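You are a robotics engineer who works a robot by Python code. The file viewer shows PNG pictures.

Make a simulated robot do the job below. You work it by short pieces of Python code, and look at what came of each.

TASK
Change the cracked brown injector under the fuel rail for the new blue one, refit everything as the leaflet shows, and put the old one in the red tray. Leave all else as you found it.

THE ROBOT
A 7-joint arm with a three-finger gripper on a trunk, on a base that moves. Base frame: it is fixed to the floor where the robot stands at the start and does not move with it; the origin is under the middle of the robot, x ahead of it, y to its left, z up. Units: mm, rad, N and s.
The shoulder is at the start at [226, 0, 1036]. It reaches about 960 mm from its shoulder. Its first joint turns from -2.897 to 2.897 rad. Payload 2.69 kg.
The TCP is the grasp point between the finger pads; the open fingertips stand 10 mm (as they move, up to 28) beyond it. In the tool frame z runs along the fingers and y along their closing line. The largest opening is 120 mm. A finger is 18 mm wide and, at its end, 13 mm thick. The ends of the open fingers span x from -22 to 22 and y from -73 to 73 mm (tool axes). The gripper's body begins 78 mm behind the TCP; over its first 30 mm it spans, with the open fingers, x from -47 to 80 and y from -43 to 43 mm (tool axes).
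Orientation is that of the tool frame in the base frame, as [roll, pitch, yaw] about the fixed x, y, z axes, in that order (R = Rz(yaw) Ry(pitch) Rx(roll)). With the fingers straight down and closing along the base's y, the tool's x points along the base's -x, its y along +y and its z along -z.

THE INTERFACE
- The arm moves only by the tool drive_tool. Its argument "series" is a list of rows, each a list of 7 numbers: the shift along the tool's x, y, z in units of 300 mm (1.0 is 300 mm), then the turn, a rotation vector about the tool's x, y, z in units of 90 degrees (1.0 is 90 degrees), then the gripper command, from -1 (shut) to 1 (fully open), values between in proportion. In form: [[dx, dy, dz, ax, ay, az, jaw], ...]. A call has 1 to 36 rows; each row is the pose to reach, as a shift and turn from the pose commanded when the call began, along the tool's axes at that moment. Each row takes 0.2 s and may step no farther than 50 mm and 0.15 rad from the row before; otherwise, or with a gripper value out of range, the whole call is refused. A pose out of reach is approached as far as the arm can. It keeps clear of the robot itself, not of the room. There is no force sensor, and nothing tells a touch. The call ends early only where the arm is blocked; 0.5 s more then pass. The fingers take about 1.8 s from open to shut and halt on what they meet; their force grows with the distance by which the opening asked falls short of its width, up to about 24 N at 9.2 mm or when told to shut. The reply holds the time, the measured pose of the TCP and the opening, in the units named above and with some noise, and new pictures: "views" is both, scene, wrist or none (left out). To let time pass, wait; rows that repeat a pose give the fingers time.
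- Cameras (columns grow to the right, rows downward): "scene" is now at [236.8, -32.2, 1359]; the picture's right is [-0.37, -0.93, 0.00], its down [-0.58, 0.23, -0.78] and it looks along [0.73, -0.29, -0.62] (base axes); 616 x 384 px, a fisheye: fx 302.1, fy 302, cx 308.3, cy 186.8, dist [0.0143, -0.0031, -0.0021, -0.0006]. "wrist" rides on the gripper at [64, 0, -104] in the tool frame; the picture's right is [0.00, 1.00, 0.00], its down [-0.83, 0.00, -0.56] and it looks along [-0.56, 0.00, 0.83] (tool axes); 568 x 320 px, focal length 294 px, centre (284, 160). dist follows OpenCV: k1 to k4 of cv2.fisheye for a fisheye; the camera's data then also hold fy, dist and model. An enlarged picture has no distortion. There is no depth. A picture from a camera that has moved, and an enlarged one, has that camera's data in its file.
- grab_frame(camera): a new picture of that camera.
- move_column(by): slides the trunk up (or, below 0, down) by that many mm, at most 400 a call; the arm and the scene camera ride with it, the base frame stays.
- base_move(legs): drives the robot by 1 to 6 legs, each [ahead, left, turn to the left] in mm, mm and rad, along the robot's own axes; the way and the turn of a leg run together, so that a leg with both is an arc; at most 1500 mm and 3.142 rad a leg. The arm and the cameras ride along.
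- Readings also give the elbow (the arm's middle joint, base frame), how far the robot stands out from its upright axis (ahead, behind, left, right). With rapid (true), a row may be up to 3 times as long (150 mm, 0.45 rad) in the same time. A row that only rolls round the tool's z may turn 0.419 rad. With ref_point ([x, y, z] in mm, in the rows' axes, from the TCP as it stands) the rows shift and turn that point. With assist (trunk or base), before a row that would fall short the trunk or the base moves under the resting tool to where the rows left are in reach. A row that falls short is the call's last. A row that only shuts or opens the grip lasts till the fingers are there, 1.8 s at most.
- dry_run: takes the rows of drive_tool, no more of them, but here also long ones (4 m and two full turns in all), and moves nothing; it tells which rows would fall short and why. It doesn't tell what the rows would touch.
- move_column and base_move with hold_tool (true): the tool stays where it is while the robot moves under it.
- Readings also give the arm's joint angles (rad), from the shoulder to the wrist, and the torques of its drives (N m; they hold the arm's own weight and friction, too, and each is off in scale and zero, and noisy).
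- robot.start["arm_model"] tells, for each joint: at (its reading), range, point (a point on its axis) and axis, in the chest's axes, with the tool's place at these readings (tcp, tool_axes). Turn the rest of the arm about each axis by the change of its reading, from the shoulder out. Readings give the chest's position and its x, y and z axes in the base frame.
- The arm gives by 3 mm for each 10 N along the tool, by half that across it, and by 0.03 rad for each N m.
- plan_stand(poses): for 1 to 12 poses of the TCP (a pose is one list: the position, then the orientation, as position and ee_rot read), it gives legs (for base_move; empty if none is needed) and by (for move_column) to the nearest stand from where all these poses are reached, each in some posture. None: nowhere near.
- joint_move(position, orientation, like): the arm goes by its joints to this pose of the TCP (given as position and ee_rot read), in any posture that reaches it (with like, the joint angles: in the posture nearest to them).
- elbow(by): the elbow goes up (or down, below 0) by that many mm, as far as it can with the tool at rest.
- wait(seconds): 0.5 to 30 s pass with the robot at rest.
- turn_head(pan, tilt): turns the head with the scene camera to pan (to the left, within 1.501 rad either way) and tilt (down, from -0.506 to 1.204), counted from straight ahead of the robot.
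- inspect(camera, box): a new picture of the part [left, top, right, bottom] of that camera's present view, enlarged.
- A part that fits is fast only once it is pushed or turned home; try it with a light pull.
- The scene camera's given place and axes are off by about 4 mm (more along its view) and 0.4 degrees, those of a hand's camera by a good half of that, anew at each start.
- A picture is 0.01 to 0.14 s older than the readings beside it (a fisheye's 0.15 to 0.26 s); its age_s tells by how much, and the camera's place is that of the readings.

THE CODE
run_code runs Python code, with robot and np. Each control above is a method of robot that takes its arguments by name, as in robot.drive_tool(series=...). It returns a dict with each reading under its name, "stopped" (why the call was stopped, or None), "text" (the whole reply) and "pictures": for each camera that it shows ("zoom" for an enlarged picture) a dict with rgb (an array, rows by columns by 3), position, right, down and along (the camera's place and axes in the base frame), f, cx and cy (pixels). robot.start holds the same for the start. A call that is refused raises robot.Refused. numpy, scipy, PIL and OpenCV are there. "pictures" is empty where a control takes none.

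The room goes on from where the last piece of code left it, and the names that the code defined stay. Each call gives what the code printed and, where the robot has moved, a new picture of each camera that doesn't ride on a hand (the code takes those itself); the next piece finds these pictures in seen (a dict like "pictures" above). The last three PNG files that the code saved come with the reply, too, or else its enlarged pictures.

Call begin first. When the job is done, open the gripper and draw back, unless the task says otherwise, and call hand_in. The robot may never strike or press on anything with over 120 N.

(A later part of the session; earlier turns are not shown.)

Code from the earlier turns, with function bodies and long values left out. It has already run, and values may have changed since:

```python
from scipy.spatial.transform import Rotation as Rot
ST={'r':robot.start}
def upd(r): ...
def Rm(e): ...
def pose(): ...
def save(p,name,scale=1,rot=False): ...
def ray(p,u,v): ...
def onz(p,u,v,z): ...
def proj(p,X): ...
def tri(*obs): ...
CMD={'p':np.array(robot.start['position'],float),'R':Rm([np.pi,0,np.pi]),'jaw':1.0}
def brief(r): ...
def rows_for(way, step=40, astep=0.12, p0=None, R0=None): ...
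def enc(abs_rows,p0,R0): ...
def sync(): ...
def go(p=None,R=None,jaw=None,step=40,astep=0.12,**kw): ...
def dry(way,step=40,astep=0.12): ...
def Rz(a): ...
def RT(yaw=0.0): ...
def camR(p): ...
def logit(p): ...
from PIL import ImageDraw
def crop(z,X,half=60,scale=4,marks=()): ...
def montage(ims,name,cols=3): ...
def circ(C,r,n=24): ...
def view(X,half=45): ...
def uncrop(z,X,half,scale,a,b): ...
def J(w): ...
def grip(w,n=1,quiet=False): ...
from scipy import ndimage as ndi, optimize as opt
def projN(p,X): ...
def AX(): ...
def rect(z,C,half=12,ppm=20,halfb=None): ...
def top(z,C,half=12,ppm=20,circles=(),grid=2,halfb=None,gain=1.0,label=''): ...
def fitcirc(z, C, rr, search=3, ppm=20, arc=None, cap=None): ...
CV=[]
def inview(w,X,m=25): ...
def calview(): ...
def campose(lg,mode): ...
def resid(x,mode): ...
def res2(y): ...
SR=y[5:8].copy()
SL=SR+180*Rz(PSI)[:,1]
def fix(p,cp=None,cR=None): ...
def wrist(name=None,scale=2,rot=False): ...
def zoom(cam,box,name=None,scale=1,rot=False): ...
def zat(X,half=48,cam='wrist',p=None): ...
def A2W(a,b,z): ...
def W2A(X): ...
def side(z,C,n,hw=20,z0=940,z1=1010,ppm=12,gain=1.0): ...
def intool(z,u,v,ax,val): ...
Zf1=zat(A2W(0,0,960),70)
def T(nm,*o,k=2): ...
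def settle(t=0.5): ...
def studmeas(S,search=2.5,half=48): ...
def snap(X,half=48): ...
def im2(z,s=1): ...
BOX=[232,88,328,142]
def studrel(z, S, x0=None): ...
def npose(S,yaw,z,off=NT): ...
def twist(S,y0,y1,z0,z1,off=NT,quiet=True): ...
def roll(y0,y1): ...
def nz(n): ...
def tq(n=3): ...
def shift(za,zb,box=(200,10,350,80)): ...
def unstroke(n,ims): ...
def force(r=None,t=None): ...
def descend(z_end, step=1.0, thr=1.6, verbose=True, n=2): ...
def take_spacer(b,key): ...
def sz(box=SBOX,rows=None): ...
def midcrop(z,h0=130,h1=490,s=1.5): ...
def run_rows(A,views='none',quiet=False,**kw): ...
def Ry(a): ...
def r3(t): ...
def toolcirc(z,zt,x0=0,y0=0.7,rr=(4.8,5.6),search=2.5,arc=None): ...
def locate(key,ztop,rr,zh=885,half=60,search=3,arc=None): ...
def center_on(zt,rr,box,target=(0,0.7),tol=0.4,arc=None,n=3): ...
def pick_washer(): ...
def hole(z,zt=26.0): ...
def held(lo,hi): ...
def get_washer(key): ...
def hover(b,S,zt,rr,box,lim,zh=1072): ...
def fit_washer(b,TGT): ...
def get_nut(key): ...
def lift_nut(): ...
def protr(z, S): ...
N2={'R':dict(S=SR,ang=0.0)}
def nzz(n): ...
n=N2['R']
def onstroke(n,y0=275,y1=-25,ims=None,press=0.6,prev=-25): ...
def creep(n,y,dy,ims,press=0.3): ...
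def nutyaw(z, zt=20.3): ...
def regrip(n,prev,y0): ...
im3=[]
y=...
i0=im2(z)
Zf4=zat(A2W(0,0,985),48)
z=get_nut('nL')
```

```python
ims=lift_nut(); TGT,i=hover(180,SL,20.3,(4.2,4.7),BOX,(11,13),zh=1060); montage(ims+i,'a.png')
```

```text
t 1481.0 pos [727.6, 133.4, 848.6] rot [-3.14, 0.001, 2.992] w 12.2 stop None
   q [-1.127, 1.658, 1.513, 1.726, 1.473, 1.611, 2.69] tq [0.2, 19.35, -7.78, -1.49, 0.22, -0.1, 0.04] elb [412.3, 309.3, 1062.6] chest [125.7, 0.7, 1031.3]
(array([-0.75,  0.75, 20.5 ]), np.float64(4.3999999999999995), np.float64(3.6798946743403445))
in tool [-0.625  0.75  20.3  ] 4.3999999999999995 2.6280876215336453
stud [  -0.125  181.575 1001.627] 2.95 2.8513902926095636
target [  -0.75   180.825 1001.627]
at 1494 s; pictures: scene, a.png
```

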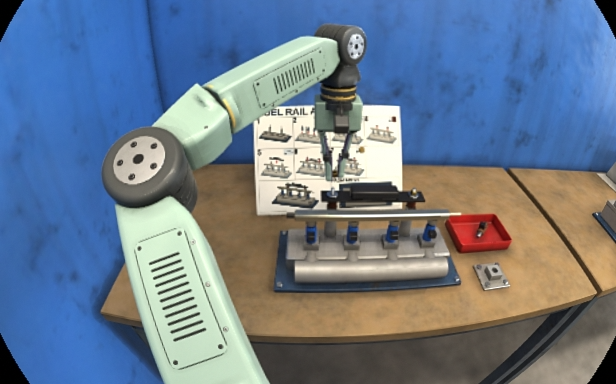

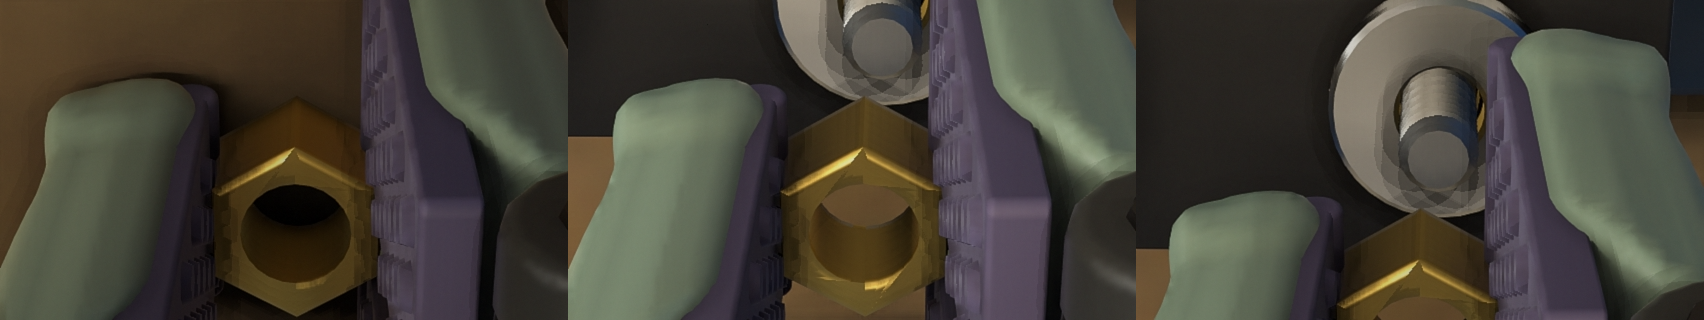

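```python
go(A2W(-0.3,180.3,1054),step=3,quiet=True); settle(); z,c,r,s=studmeas(SL); print(W2A(c),r,s,np.array(ST['r']['position'])-CMD['p']); ims=[im2(z)]
go(A2W(-0.3,W2A(c)[1]-0.78,1037),step=4,quiet=True); settle(); z=zoom('wrist',BOX); ims.append(im2(z))
cw,rw,s=fitcirc(z,A2W(0,180,986),(4.8,5.3),2.5,arc=(110,250)); print('washer hole',W2A(cw),rw,s,W2A(CMD['p']))
montage([i.resize((852,480)) for i in ims],'a.png')
```

```text
[  -0.15   181.4   1001.627] 2.95 2.3436872225342036 [-0.212 -1.787  1.   ]
washer hole [  0.9 181.6 986. ] 4.7 3.773028998044383 [  -0.3   180.62 1037.  ]
at 1497 s; pictures: scene, a.png
```

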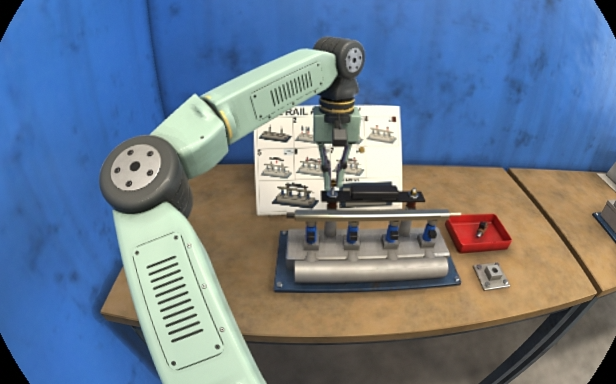

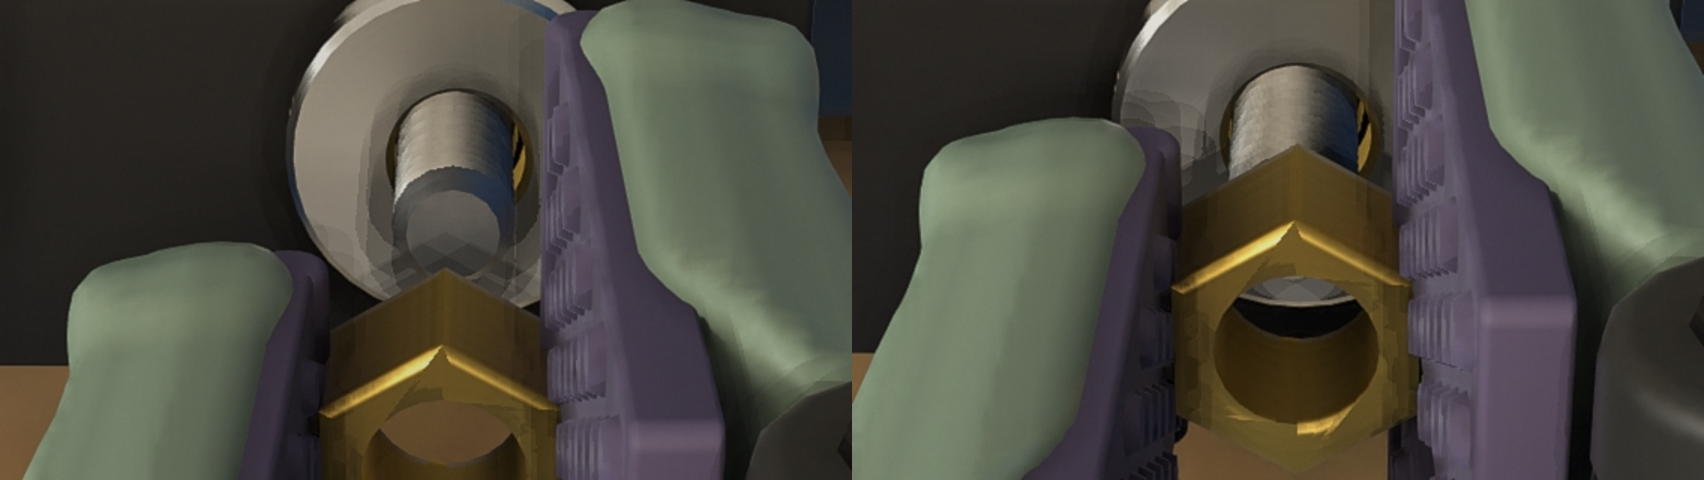

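```python
go(A2W(-0.2,180.55,1034),step=2,quiet=True)
hit=descend(1017.5,step=1,thr=1.2); print(hit); z=zoom('wrist',BOX); save(z,'a.png',1.5); print(protr(z,A2W(0,181.3,1001.6)))
```

```text
1033.0 [746.9, -133.5, 1033.5] [20.03  -7.28  -4.91   0.155 -0.105] 25.65
1032.0 [747.8, -131.9, 1034.2] [20.135 -7.2   -4.76   0.17  -0.16 ] 25.63
1031.0 [747.7, -132.2, 1031.3] [19.98  -7.49  -4.795  0.14  -0.085] 25.58
1030.0 [747.8, -132.2, 1032.2] [19.79  -7.34  -4.64   0.16  -0.115] 25.24
1029.0 [748.7, -133.1, 1029.9] [20.345 -7.41  -4.965  0.135 -0.075] 26.04
1028.0 [748.0, -132.7, 1029.2] [19.63  -7.29  -5.045  0.13  -0.07 ] 25.35
1027.0 [748.1, -134.8, 1028.7] [20.115 -7.325 -5.035  0.17  -0.07 ] 25.84
1026.0 [748.4, -133.6, 1028.8] [20.03  -7.47  -4.86   0.16  -0.095] 25.67
1025.0 [748.3, -132.0, 1026.7] [19.99  -7.405 -4.72   0.15  -0.12 ] 25.52
1024.0 [748.5, -131.3, 1025.0] [19.935 -7.445 -4.93   0.135 -0.065] 25.62
1023.0 [748.7, -132.9, 1024.3] [19.775 -7.515 -4.785  0.14  -0.135] 25.38
1022.0 [747.1, -132.3, 1023.2] [19.83  -7.53  -4.655  0.125  0.125] 25.35
1021.0 [748.3, -132.5, 1022.1] [19.885 -7.31  -4.895  0.18  -0.095] 25.5
1020.0 [748.2, -132.5, 1021.4] [19.74  -6.92  -4.635  0.06   0.335] 25.06
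1019.0 [748.1, -132.5, 1021.4] [18.895 -6.9   -3.075 -0.53   0.715] 23.12
True
(array([-0.2  ,  0.835, 19.182]), np.float64(3.64))
at 1520 s; pictures: scene, a.png
```

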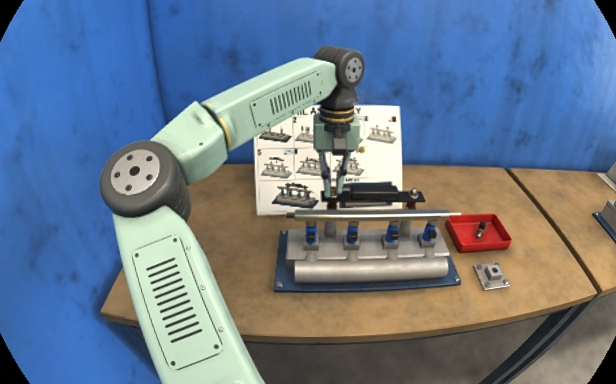

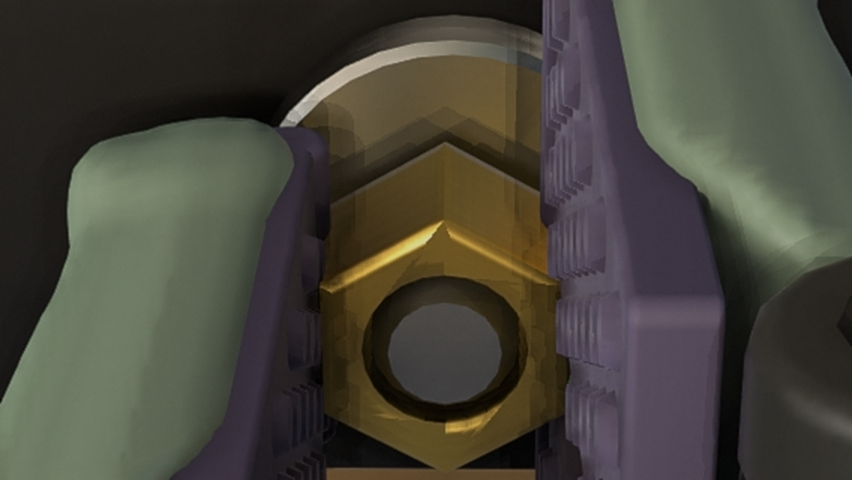

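```python
N2['L']=dict(S=A2W(0,180.5,1001.6),ang=0.0); n=N2['L']; S=n['S']
go(*npose(S,0,1019.8),quiet=True); n['ang']=20; twist(S,0,-20,1019.8,1019.7); settle()
def stroke(n,prev,y0=280,dy=300,press=0.5):
    y,i0=regrip(n,prev,y0); za=zoom('wrist',BOX); z0=nzz(n); y1=y0-dy; n['ang']+=y-y1
    twist(n['S'],y,y1,z0-press,nzz(n)-press); t=tq(2); zb=zoom('wrist',BOX)
    print('ang',n['ang'],'w',ST['r']['grip_width'],'tq',t,protr(za,n['S']),protr(zb,n['S']),'askew',round(nutyaw(zb),1))
    return y1,[im2(za),im2(zb)]
y,ims=stroke(n,-20)
za=zoom('wrist',BOX); a=tq(2); go(*npose(S,y,nzz(n)+2.2),quiet=True); b=tq(2); zb=zoom('wrist',BOX); sh=shift(za,zb); print('pull',b-a,sh,protr(zb,S))
go(*npose(S,y,nzz(n)),quiet=True)
if abs(sh)<3:
    for i in range(3):
        y,i2=stroke(n,y,press=0.3); ims+=i2
montage(ims,'a.png',2)
```

```text
askew 0.3
w 12.0
ang 320 w 12.0 tq [ 0.955 20.355 -7.77  -2.275 -0.34  -0.865  0.005] (array([-0.2  ,  0.848, 19.505]), np.float64(5.31)) (array([-0.2  ,  0.903, 18.49 ]), np.float64(3.18)) askew 1.5
pull [ 0.255  1.73  -0.875 -0.565  0.035 -0.105  0.   ] 0 (array([-0.2  ,  0.899, 18.522]), np.float64(3.19))
askew 0.9
w 12.1
ang 620 w 12.1 tq [-0.355 20.81  -7.625 -2.63   0.195 -0.11  -0.095] (array([-0.2  ,  0.85 , 17.877]), np.float64(4.49)) (array([-0.2  ,  0.887, 16.916]), np.float64(2.81)) askew 1.8
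askew 1.6
w 12.0
ang 920 w 12.0 tq [ 0.275 20.14  -7.63  -1.89  -0.67   0.395 -0.05 ] (array([-0.2  ,  0.865, 17.311]), np.float64(4.3)) (array([-0.2  ,  0.933, 16.307]), np.float64(2.58)) askew 0.9
askew 0.0
w 12.1
ang 1220 w 12.1 tq [ 0.465 20.64  -7.575 -1.96  -0.59   0.53  -0.03 ] (array([-0.2  ,  0.869, 16.313]), np.float64(4.25)) (array([-0.2  ,  0.94 , 14.964]), np.float64(2.72)) askew 0.5
at 1589 s; pictures: scene, a.png
```

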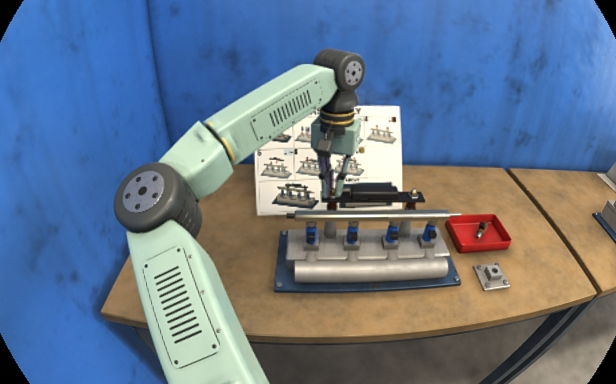

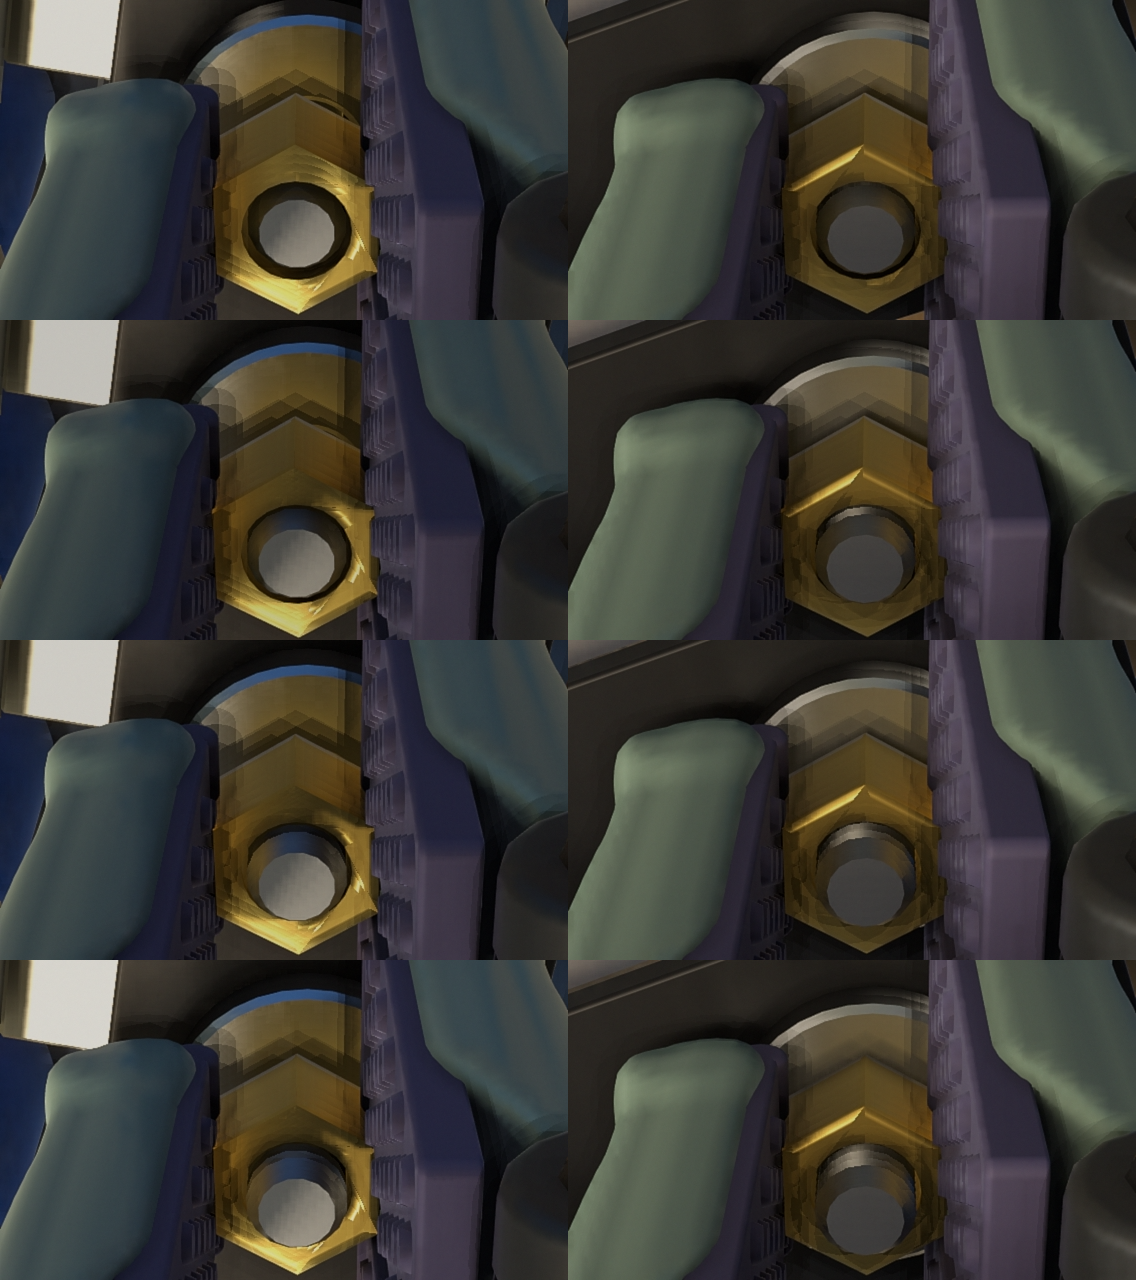

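```python
y,i0=regrip(n,y,280); im3=[]
for dy in [60,60,40,40,20,20,20,20,20]:
    if y-dy<-22: break
    y,t7=creep(n,y,dy,im3); d=nutyaw(zoom('wrist',BOX)); print('   askew',round(d,1),'nut at',round(y+d,1))
    if d>6 or t7>0.3: break
montage(im3,'b.png',5); print(y)
```

```text
askew 0.8
w 12.1
1280 w 12.1 q7 tq -0.033 yaw lag 0.24 [-0.2    0.837 14.565]
   askew 2.2 nut at 222.2
1340 w 12.1 q7 tq -0.047 yaw lag 0.08 [-0.2    0.855 14.438]
   askew 0.6 nut at 160.6
1380 w 12.1 q7 tq -0.04 yaw lag 0.08 [-0.2    0.854 14.282]
   askew 0.8 nut at 120.8
1420 w 12.1 q7 tq -0.1 yaw lag 0.2 [-0.2    0.866 14.158]
   askew 1.2 nut at 81.2
1440 w 12.1 q7 tq -0.003 yaw lag -0.08 [-0.2    0.835 14.06 ]
   askew 1.1 nut at 61.1
1460 w 12.1 q7 tq -0.0 yaw lag 0.04 [-0.2    0.871 13.819]
   askew 2.0 nut at 42.0
1480 w 12.1 q7 tq 0.01 yaw lag 0.1 [-0.2    0.983 13.93 ]
   askew 2.4 nut at 22.4
1500 w 12.1 q7 tq 0.01 yaw lag -0.02 [-0.2    1.001 13.716]
   askew 2.0 nut at 2.0
1520 w 12.1 q7 tq 0.083 yaw lag -0.02 [-0.2    1.073 13.647]
   askew 2.2 nut at -17.8
-20
at 1620 s; pictures: scene, b.png
```

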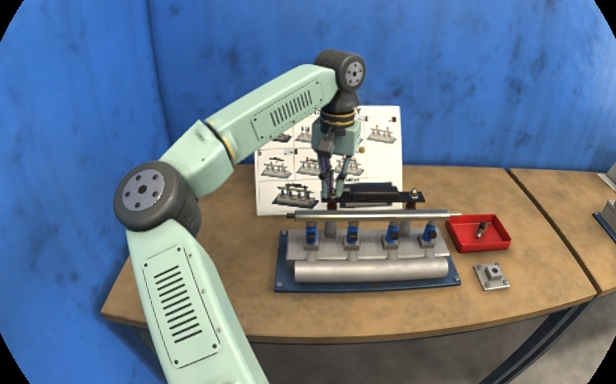

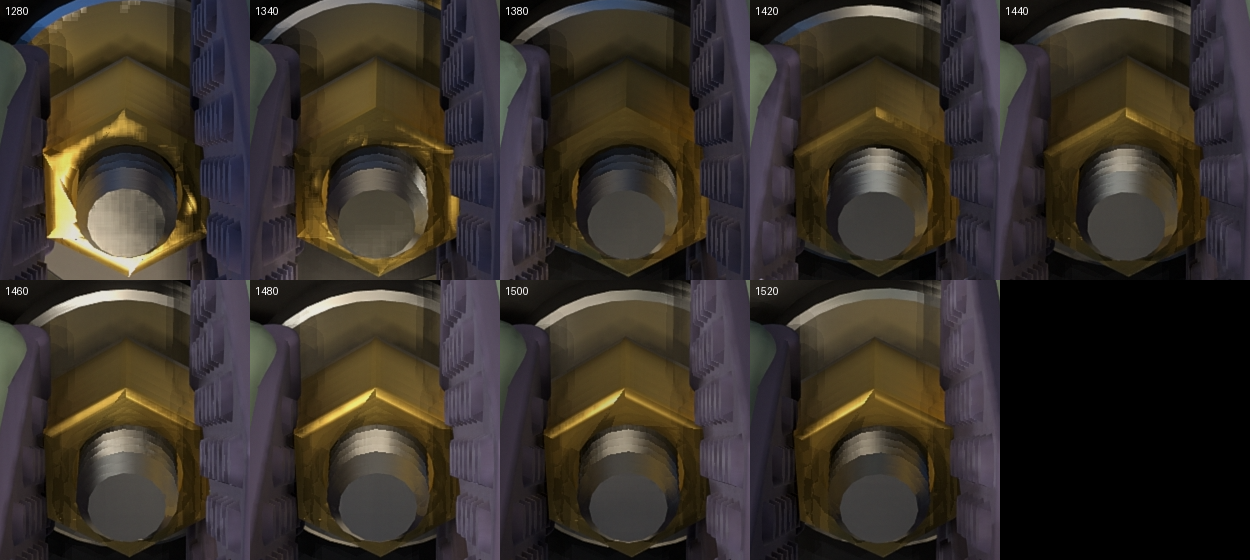

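```python
BOXN=[232,98,328,152]
def nutyaw2(z,S):
    c,r,s=fitcirc(z,S,(2.85,3.15),2.5); C=np.r_[c[:2],c[2]-5.7]
    g=rect(z,C,9,24).astype(np.float32); g=ndi.gaussian_filter(g,(1.5,1.5,0))
    gy,gx=np.gradient(g,axis=(0,1)); m=np.sqrt((gy**2+gx**2).sum(2)); k=np.argmax(gy**2+gx**2,2)
    Gy=np.take_along_axis(gy,k[...,None],2)[...,0];Gx=np.take_along_axis(gx,k[...,None],2)[...,0]
    ii,jj=np.mgrid[0:g.shape[0],0:g.shape[1]]; r=np.hypot(ii-g.shape[0]/2,jj-g.shape[1]/2)/24
    th=np.arctan2(-Gy,Gx); w=m*((r>5.6)&(r<7.8))
    a=np.degrees(np.angle((w*np.exp(6j*th)).sum())/6)
    ty=np.degrees(Rot.from_matrix(z['cR']@RT(0).T).as_rotvec()[2])
    return (a-ty+30)%60-30, z['cR'].T@(c-z['cp'])
OFF2=np.array([-3.5,0.3,0])
def snug(S,y,nmax=16,dy=5,zz=1015.9,first=True):
    ims=[]
    if first:
        go(*npose(S,y,zz,OFF2),quiet=True); settle(); print('open',nutyaw2(zoom('wrist',BOXN),S)); grip(0,quiet=True); settle()
    for i in range(nmax):
        twist(S,y,y-dy,zz-0.2,zz-0.2,OFF2); y-=dy; t=tq(3); z=zoom('wrist',BOXN); d,c=nutyaw2(z,S)
        im=im2(z).crop((170,20,420,320)); ImageDraw.Draw(im).text((5,5),str(round(y)),fill=(255,255,255)); ims.append(im)
        print(round(y),'w',ST['r']['grip_width'],'tq',round(t[6],3),'askew',round(d,1),'nut',round(y+d,1),c[:2])
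        if abs(d)>9 or t[6]>0.35: break
    return y,ims
grip(26,quiet=True); roll(y,102); y=102
y,ims=snug(S,y)
montage(ims,'b.png',8)
```

```text
open (np.float64(1.0486507415771342), array([-3.926, -0.583, 14.3  ]))
97 w 13.2 tq 0.033 askew 0.2 nut 97.2 [-3.469  0.253]
92 w 13.2 tq 0.05 askew 0.6 nut 92.6 [-3.447  0.227]
87 w 13.2 tq 0.077 askew 0.4 nut 87.4 [-3.453  0.247]
82 w 13.2 tq 0.097 askew 0.8 nut 82.8 [-3.479  0.272]
77 w 13.6 tq 0.08 askew 2.9 nut 79.9 [-3.275  0.274]
72 w 14.2 tq 0.037 askew 6.2 nut 78.2 [-3.769  0.282]
67 w 14.5 tq 0.107 askew 9.5 nut 76.5 [-3.802  0.292]
at 1639 s; pictures: scene, b.png
```

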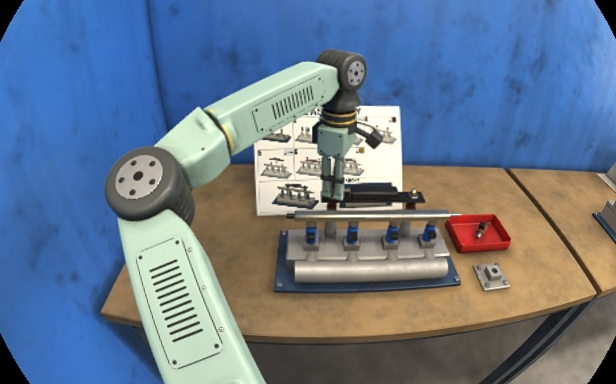

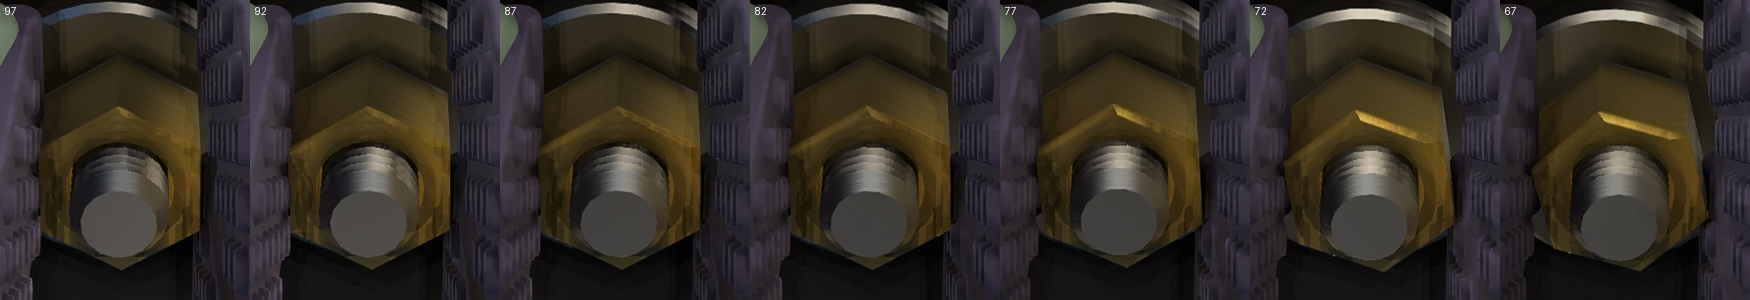

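```python
y,ims=snug(S,y,nmax=1,dy=4,first=False)
grip(26,quiet=True); settle(1); z=zoom('wrist',BOXN); d,c=nutyaw2(z,S); print('left nut at',(y+d)%60); ims.append(im2(z).crop((170,20,420,320)))
go(A2W(0,180,1050),step=8,quiet=True); go(A2W(0,0,1050),RT(np.radians(75)),quiet=True); go(*npose(SR,75,1030,OFF2),step=8,quiet=True); go(*npose(SR,75,1017,OFF2),step=5,quiet=True)
y,i2=snug(SR,75,nmax=5,dy=4); ims+=i2
grip(26,quiet=True); settle(1); z=zoom('wrist',BOXN); d,c=nutyaw2(z,SR); print('right nut at',(y+d)%60); ims.append(im2(z).crop((170,20,420,320)))
montage(ims,'b.png',8)
```

```text
63 w 14.8 tq 0.027 askew 13.1 nut 76.1 [-3.78   0.302]
left nut at 18.12778472900392
open (np.float64(2.756397247314453), array([-5.158,  0.486, 14.273]))
71 w 13.6 tq 0.117 askew 4.1 nut 75.1 [-4.884  0.274]
67 w 13.9 tq 0.117 askew 6.6 nut 73.6 [-4.708  0.27 ]
63 w 14.4 tq 0.117 askew 8.6 nut 71.6 [-4.741  0.287]
59 w 14.4 tq 0.053 askew 11.4 nut 70.4 [-4.791  0.288]
right nut at 13.85653305053711
at 1660 s; pictures: scene, b.png
```

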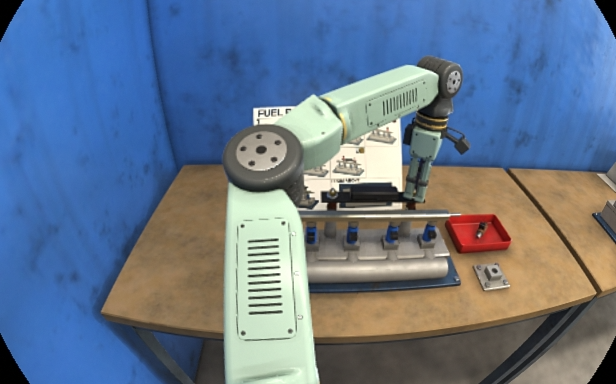

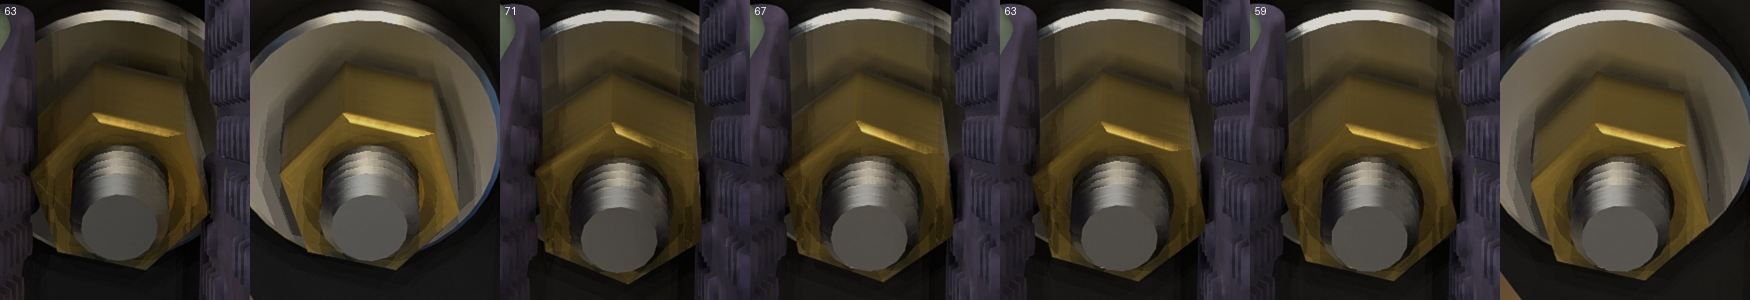

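```python
go(np.r_[CMD['p'][:2],1060],step=8,quiet=True); grip(120,quiet=True)
ims=[]
for i,k,S_ in ((2,'SR',SR),(11,'SL',SL)):
    lg=CV[i]['log']; z0=fix(CV[i]['obs'][k][0],lg['cp'],lg['cR'])
    go(np.r_[lg['cp'][:2],1100],lg['cR'],quiet=True); go(lg['cp'],quiet=True); settle(); z1=zat(S_-[0,0,6],48)
    for z in (z0,z1):
        c,r,s=fitcirc(z,S_,(2.85,3.05),3)
        o=z['position']; dirn=(c-o)[:2]; tanv=np.linalg.norm(dirn)/(o[2]-c[2]); u=dirn/np.linalg.norm(dirn)
        ch,rh,sh=fitcirc(z,c-[0,0,5.7],(4.35,4.35),0.8,arc=(110,250))
        print(k,'stud above nut',round(5.7-((ch-c)[:2]@u)/tanv,2),round(sh,2))
        ims.append(side(z,c,c-o,16,966,1008,14,1.2))
montage(ims,'a.png',4)
go(A2W(-110,90,1100),RT(0),quiet=True); go(A2W(-130,90,1040),quiet=True); settle(); wrist('b.png',2)
```

```text
SR stud above nut 4.97 3.73
SR stud above nut 5.57 3.23
SL stud above nut 5.01 3.91
SL stud above nut 4.84 3.97
at 1671 s; pictures: scene, a.png, b.png
```

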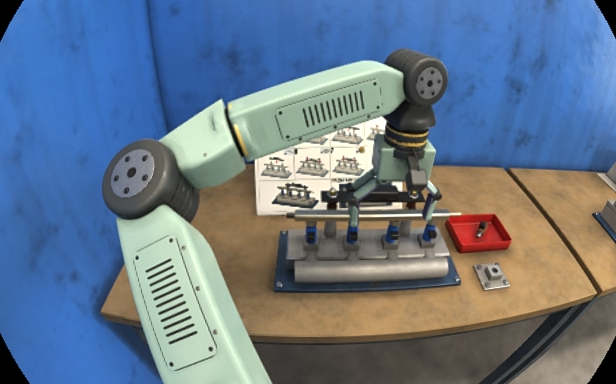

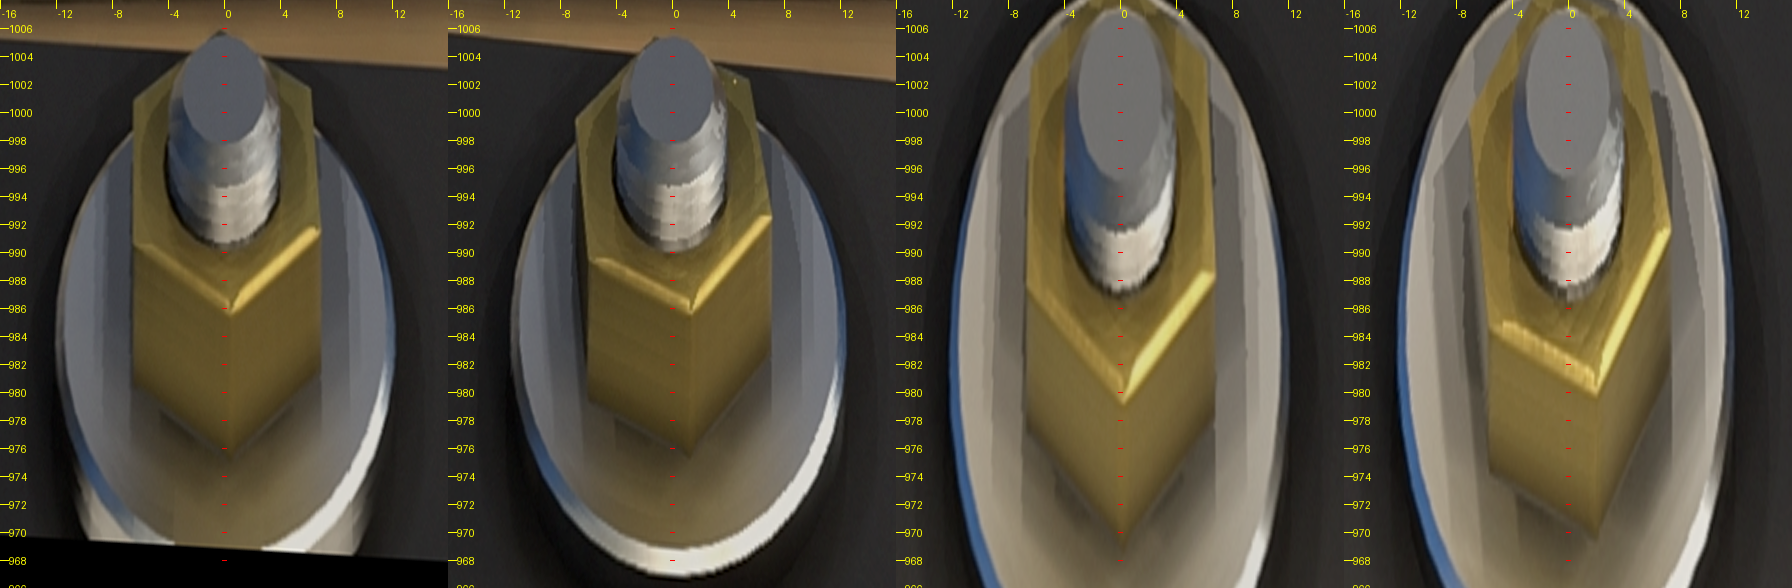

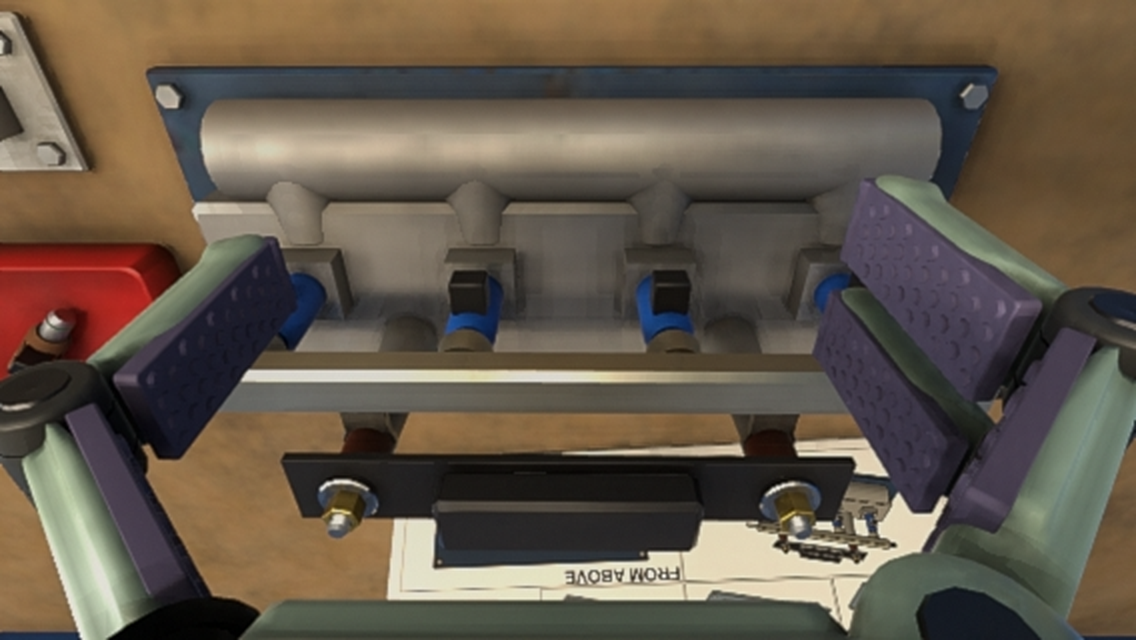

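```python
go(A2W(-130,90,1090),quiet=True)
dry([([420,-300,1090],None,None),([300,-520,1100],None,None)])
go([420,-300,1090],quiet=True); go([300,-520,1100]); settle(2)
za=sz([275,165,465,305]); save(za,'a.png',1.7)
go([368,-281,1070]); settle(1)
go([480,-480,1100]); settle(1); wrist('b.png',2)
go([368,-400,1100]); settle(1)
```

```text
every row is in reach
t 1675.0 pos [299.5, -519.9, 1102.3] rot [3.136, -0.003, 2.992] w 119.9 stop None
   q [0.661, 2.08, 1.354, 1.332, 1.1, 1.878, 1.166] tq [0.06, 20.14, -6.87, -5.19, 0.22, -0.16, -0.09] elb [447.9, -218.4, 1212.3] chest [126.5, 0.5, 1031.7]
t 1678.9 pos [369.4, -282.5, 1072.0] rot [-3.141, -0.002, 2.994] w 119.9 stop None
   q [-0.08, 1.929, 0.937, 2.101, 0.913, 1.876, 1.045] tq [0.19, 13.17, -5.77, -7.74, 0.0, -0.01, 0.03] elb [558.7, -0.4, 1177.0] chest [126.4, 0.4, 1031.7]
t 1681.6 pos [482.3, -478.3, 1102.2] rot [3.137, -0.005, 2.993] w 119.9 stop None
   q [0.384, 1.99, 1.274, 1.253, 1.23, 1.967, 1.52] tq [0.01, 20.36, -6.64, -3.3, 0.14, -0.14, -0.06] elb [515.6, -151.8, 1192.5] chest [126.3, 0.5, 1031.7]
t 1683.8 pos [369.6, -400.6, 1101.5] rot [-3.141, 0.004, 2.994] w 119.9 stop None
   q [0.237, 2.018, 1.114, 1.721, 1.033, 1.904, 1.133] tq [0.12, 15.41, -6.32, -6.71, 0.05, -0.04, -0.05] elb [528.0, -106.5, 1202.9] chest [126.4, 0.4, 1031.7]
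at 1685 s; pictures: scene, a.png, b.png
```

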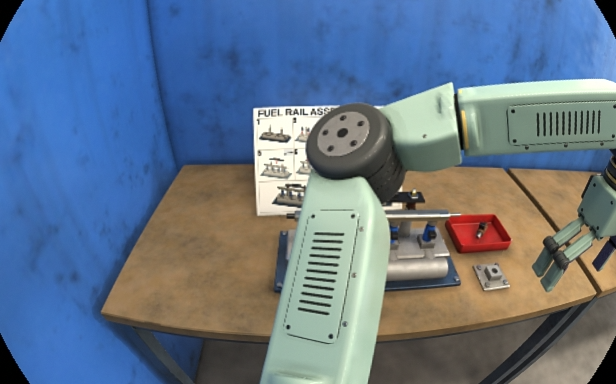

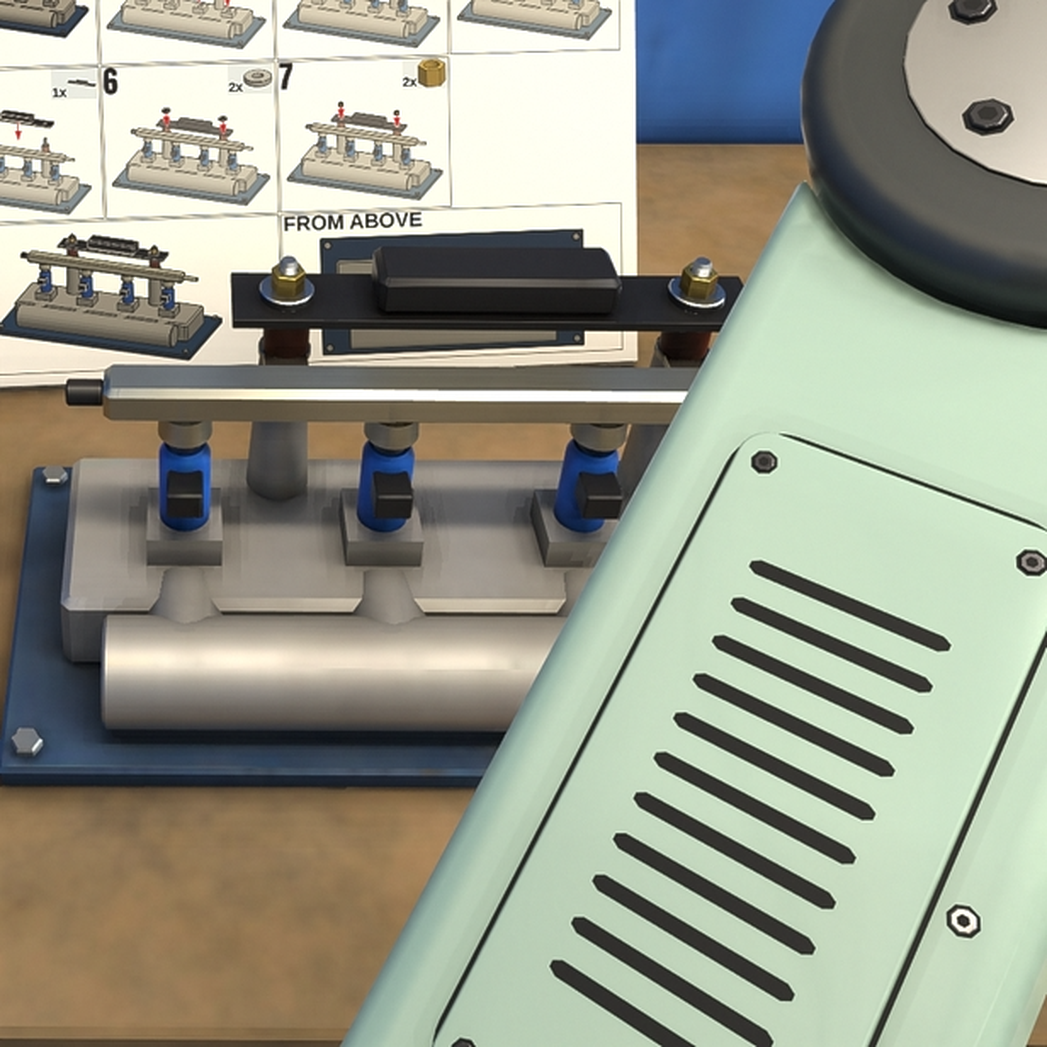

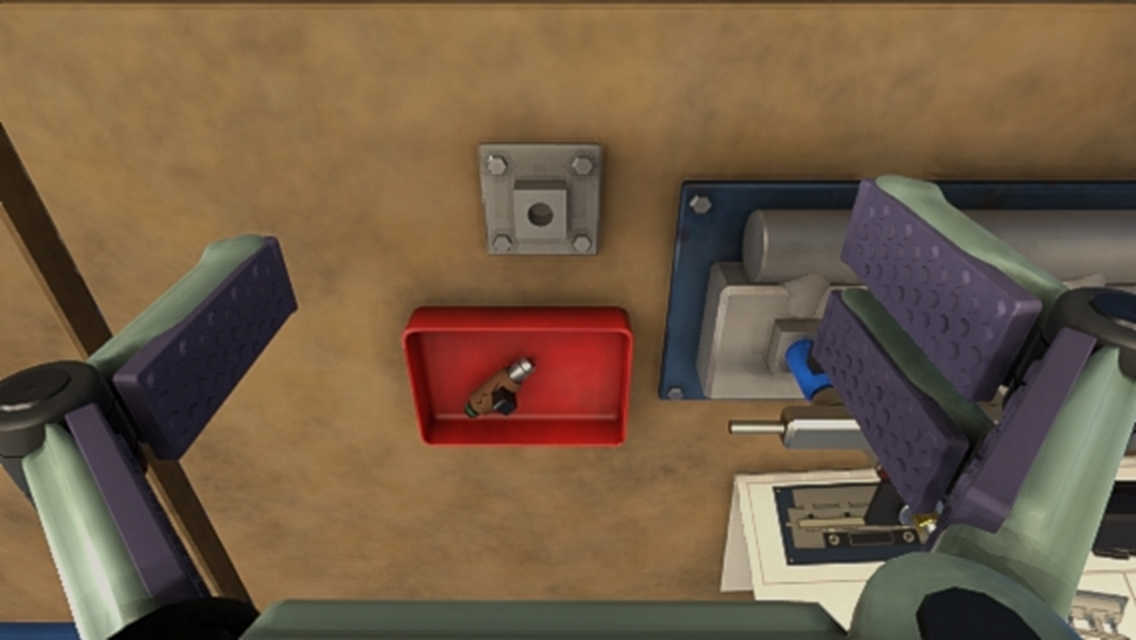

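Request:
hand_in()

```text
Handed in.
```

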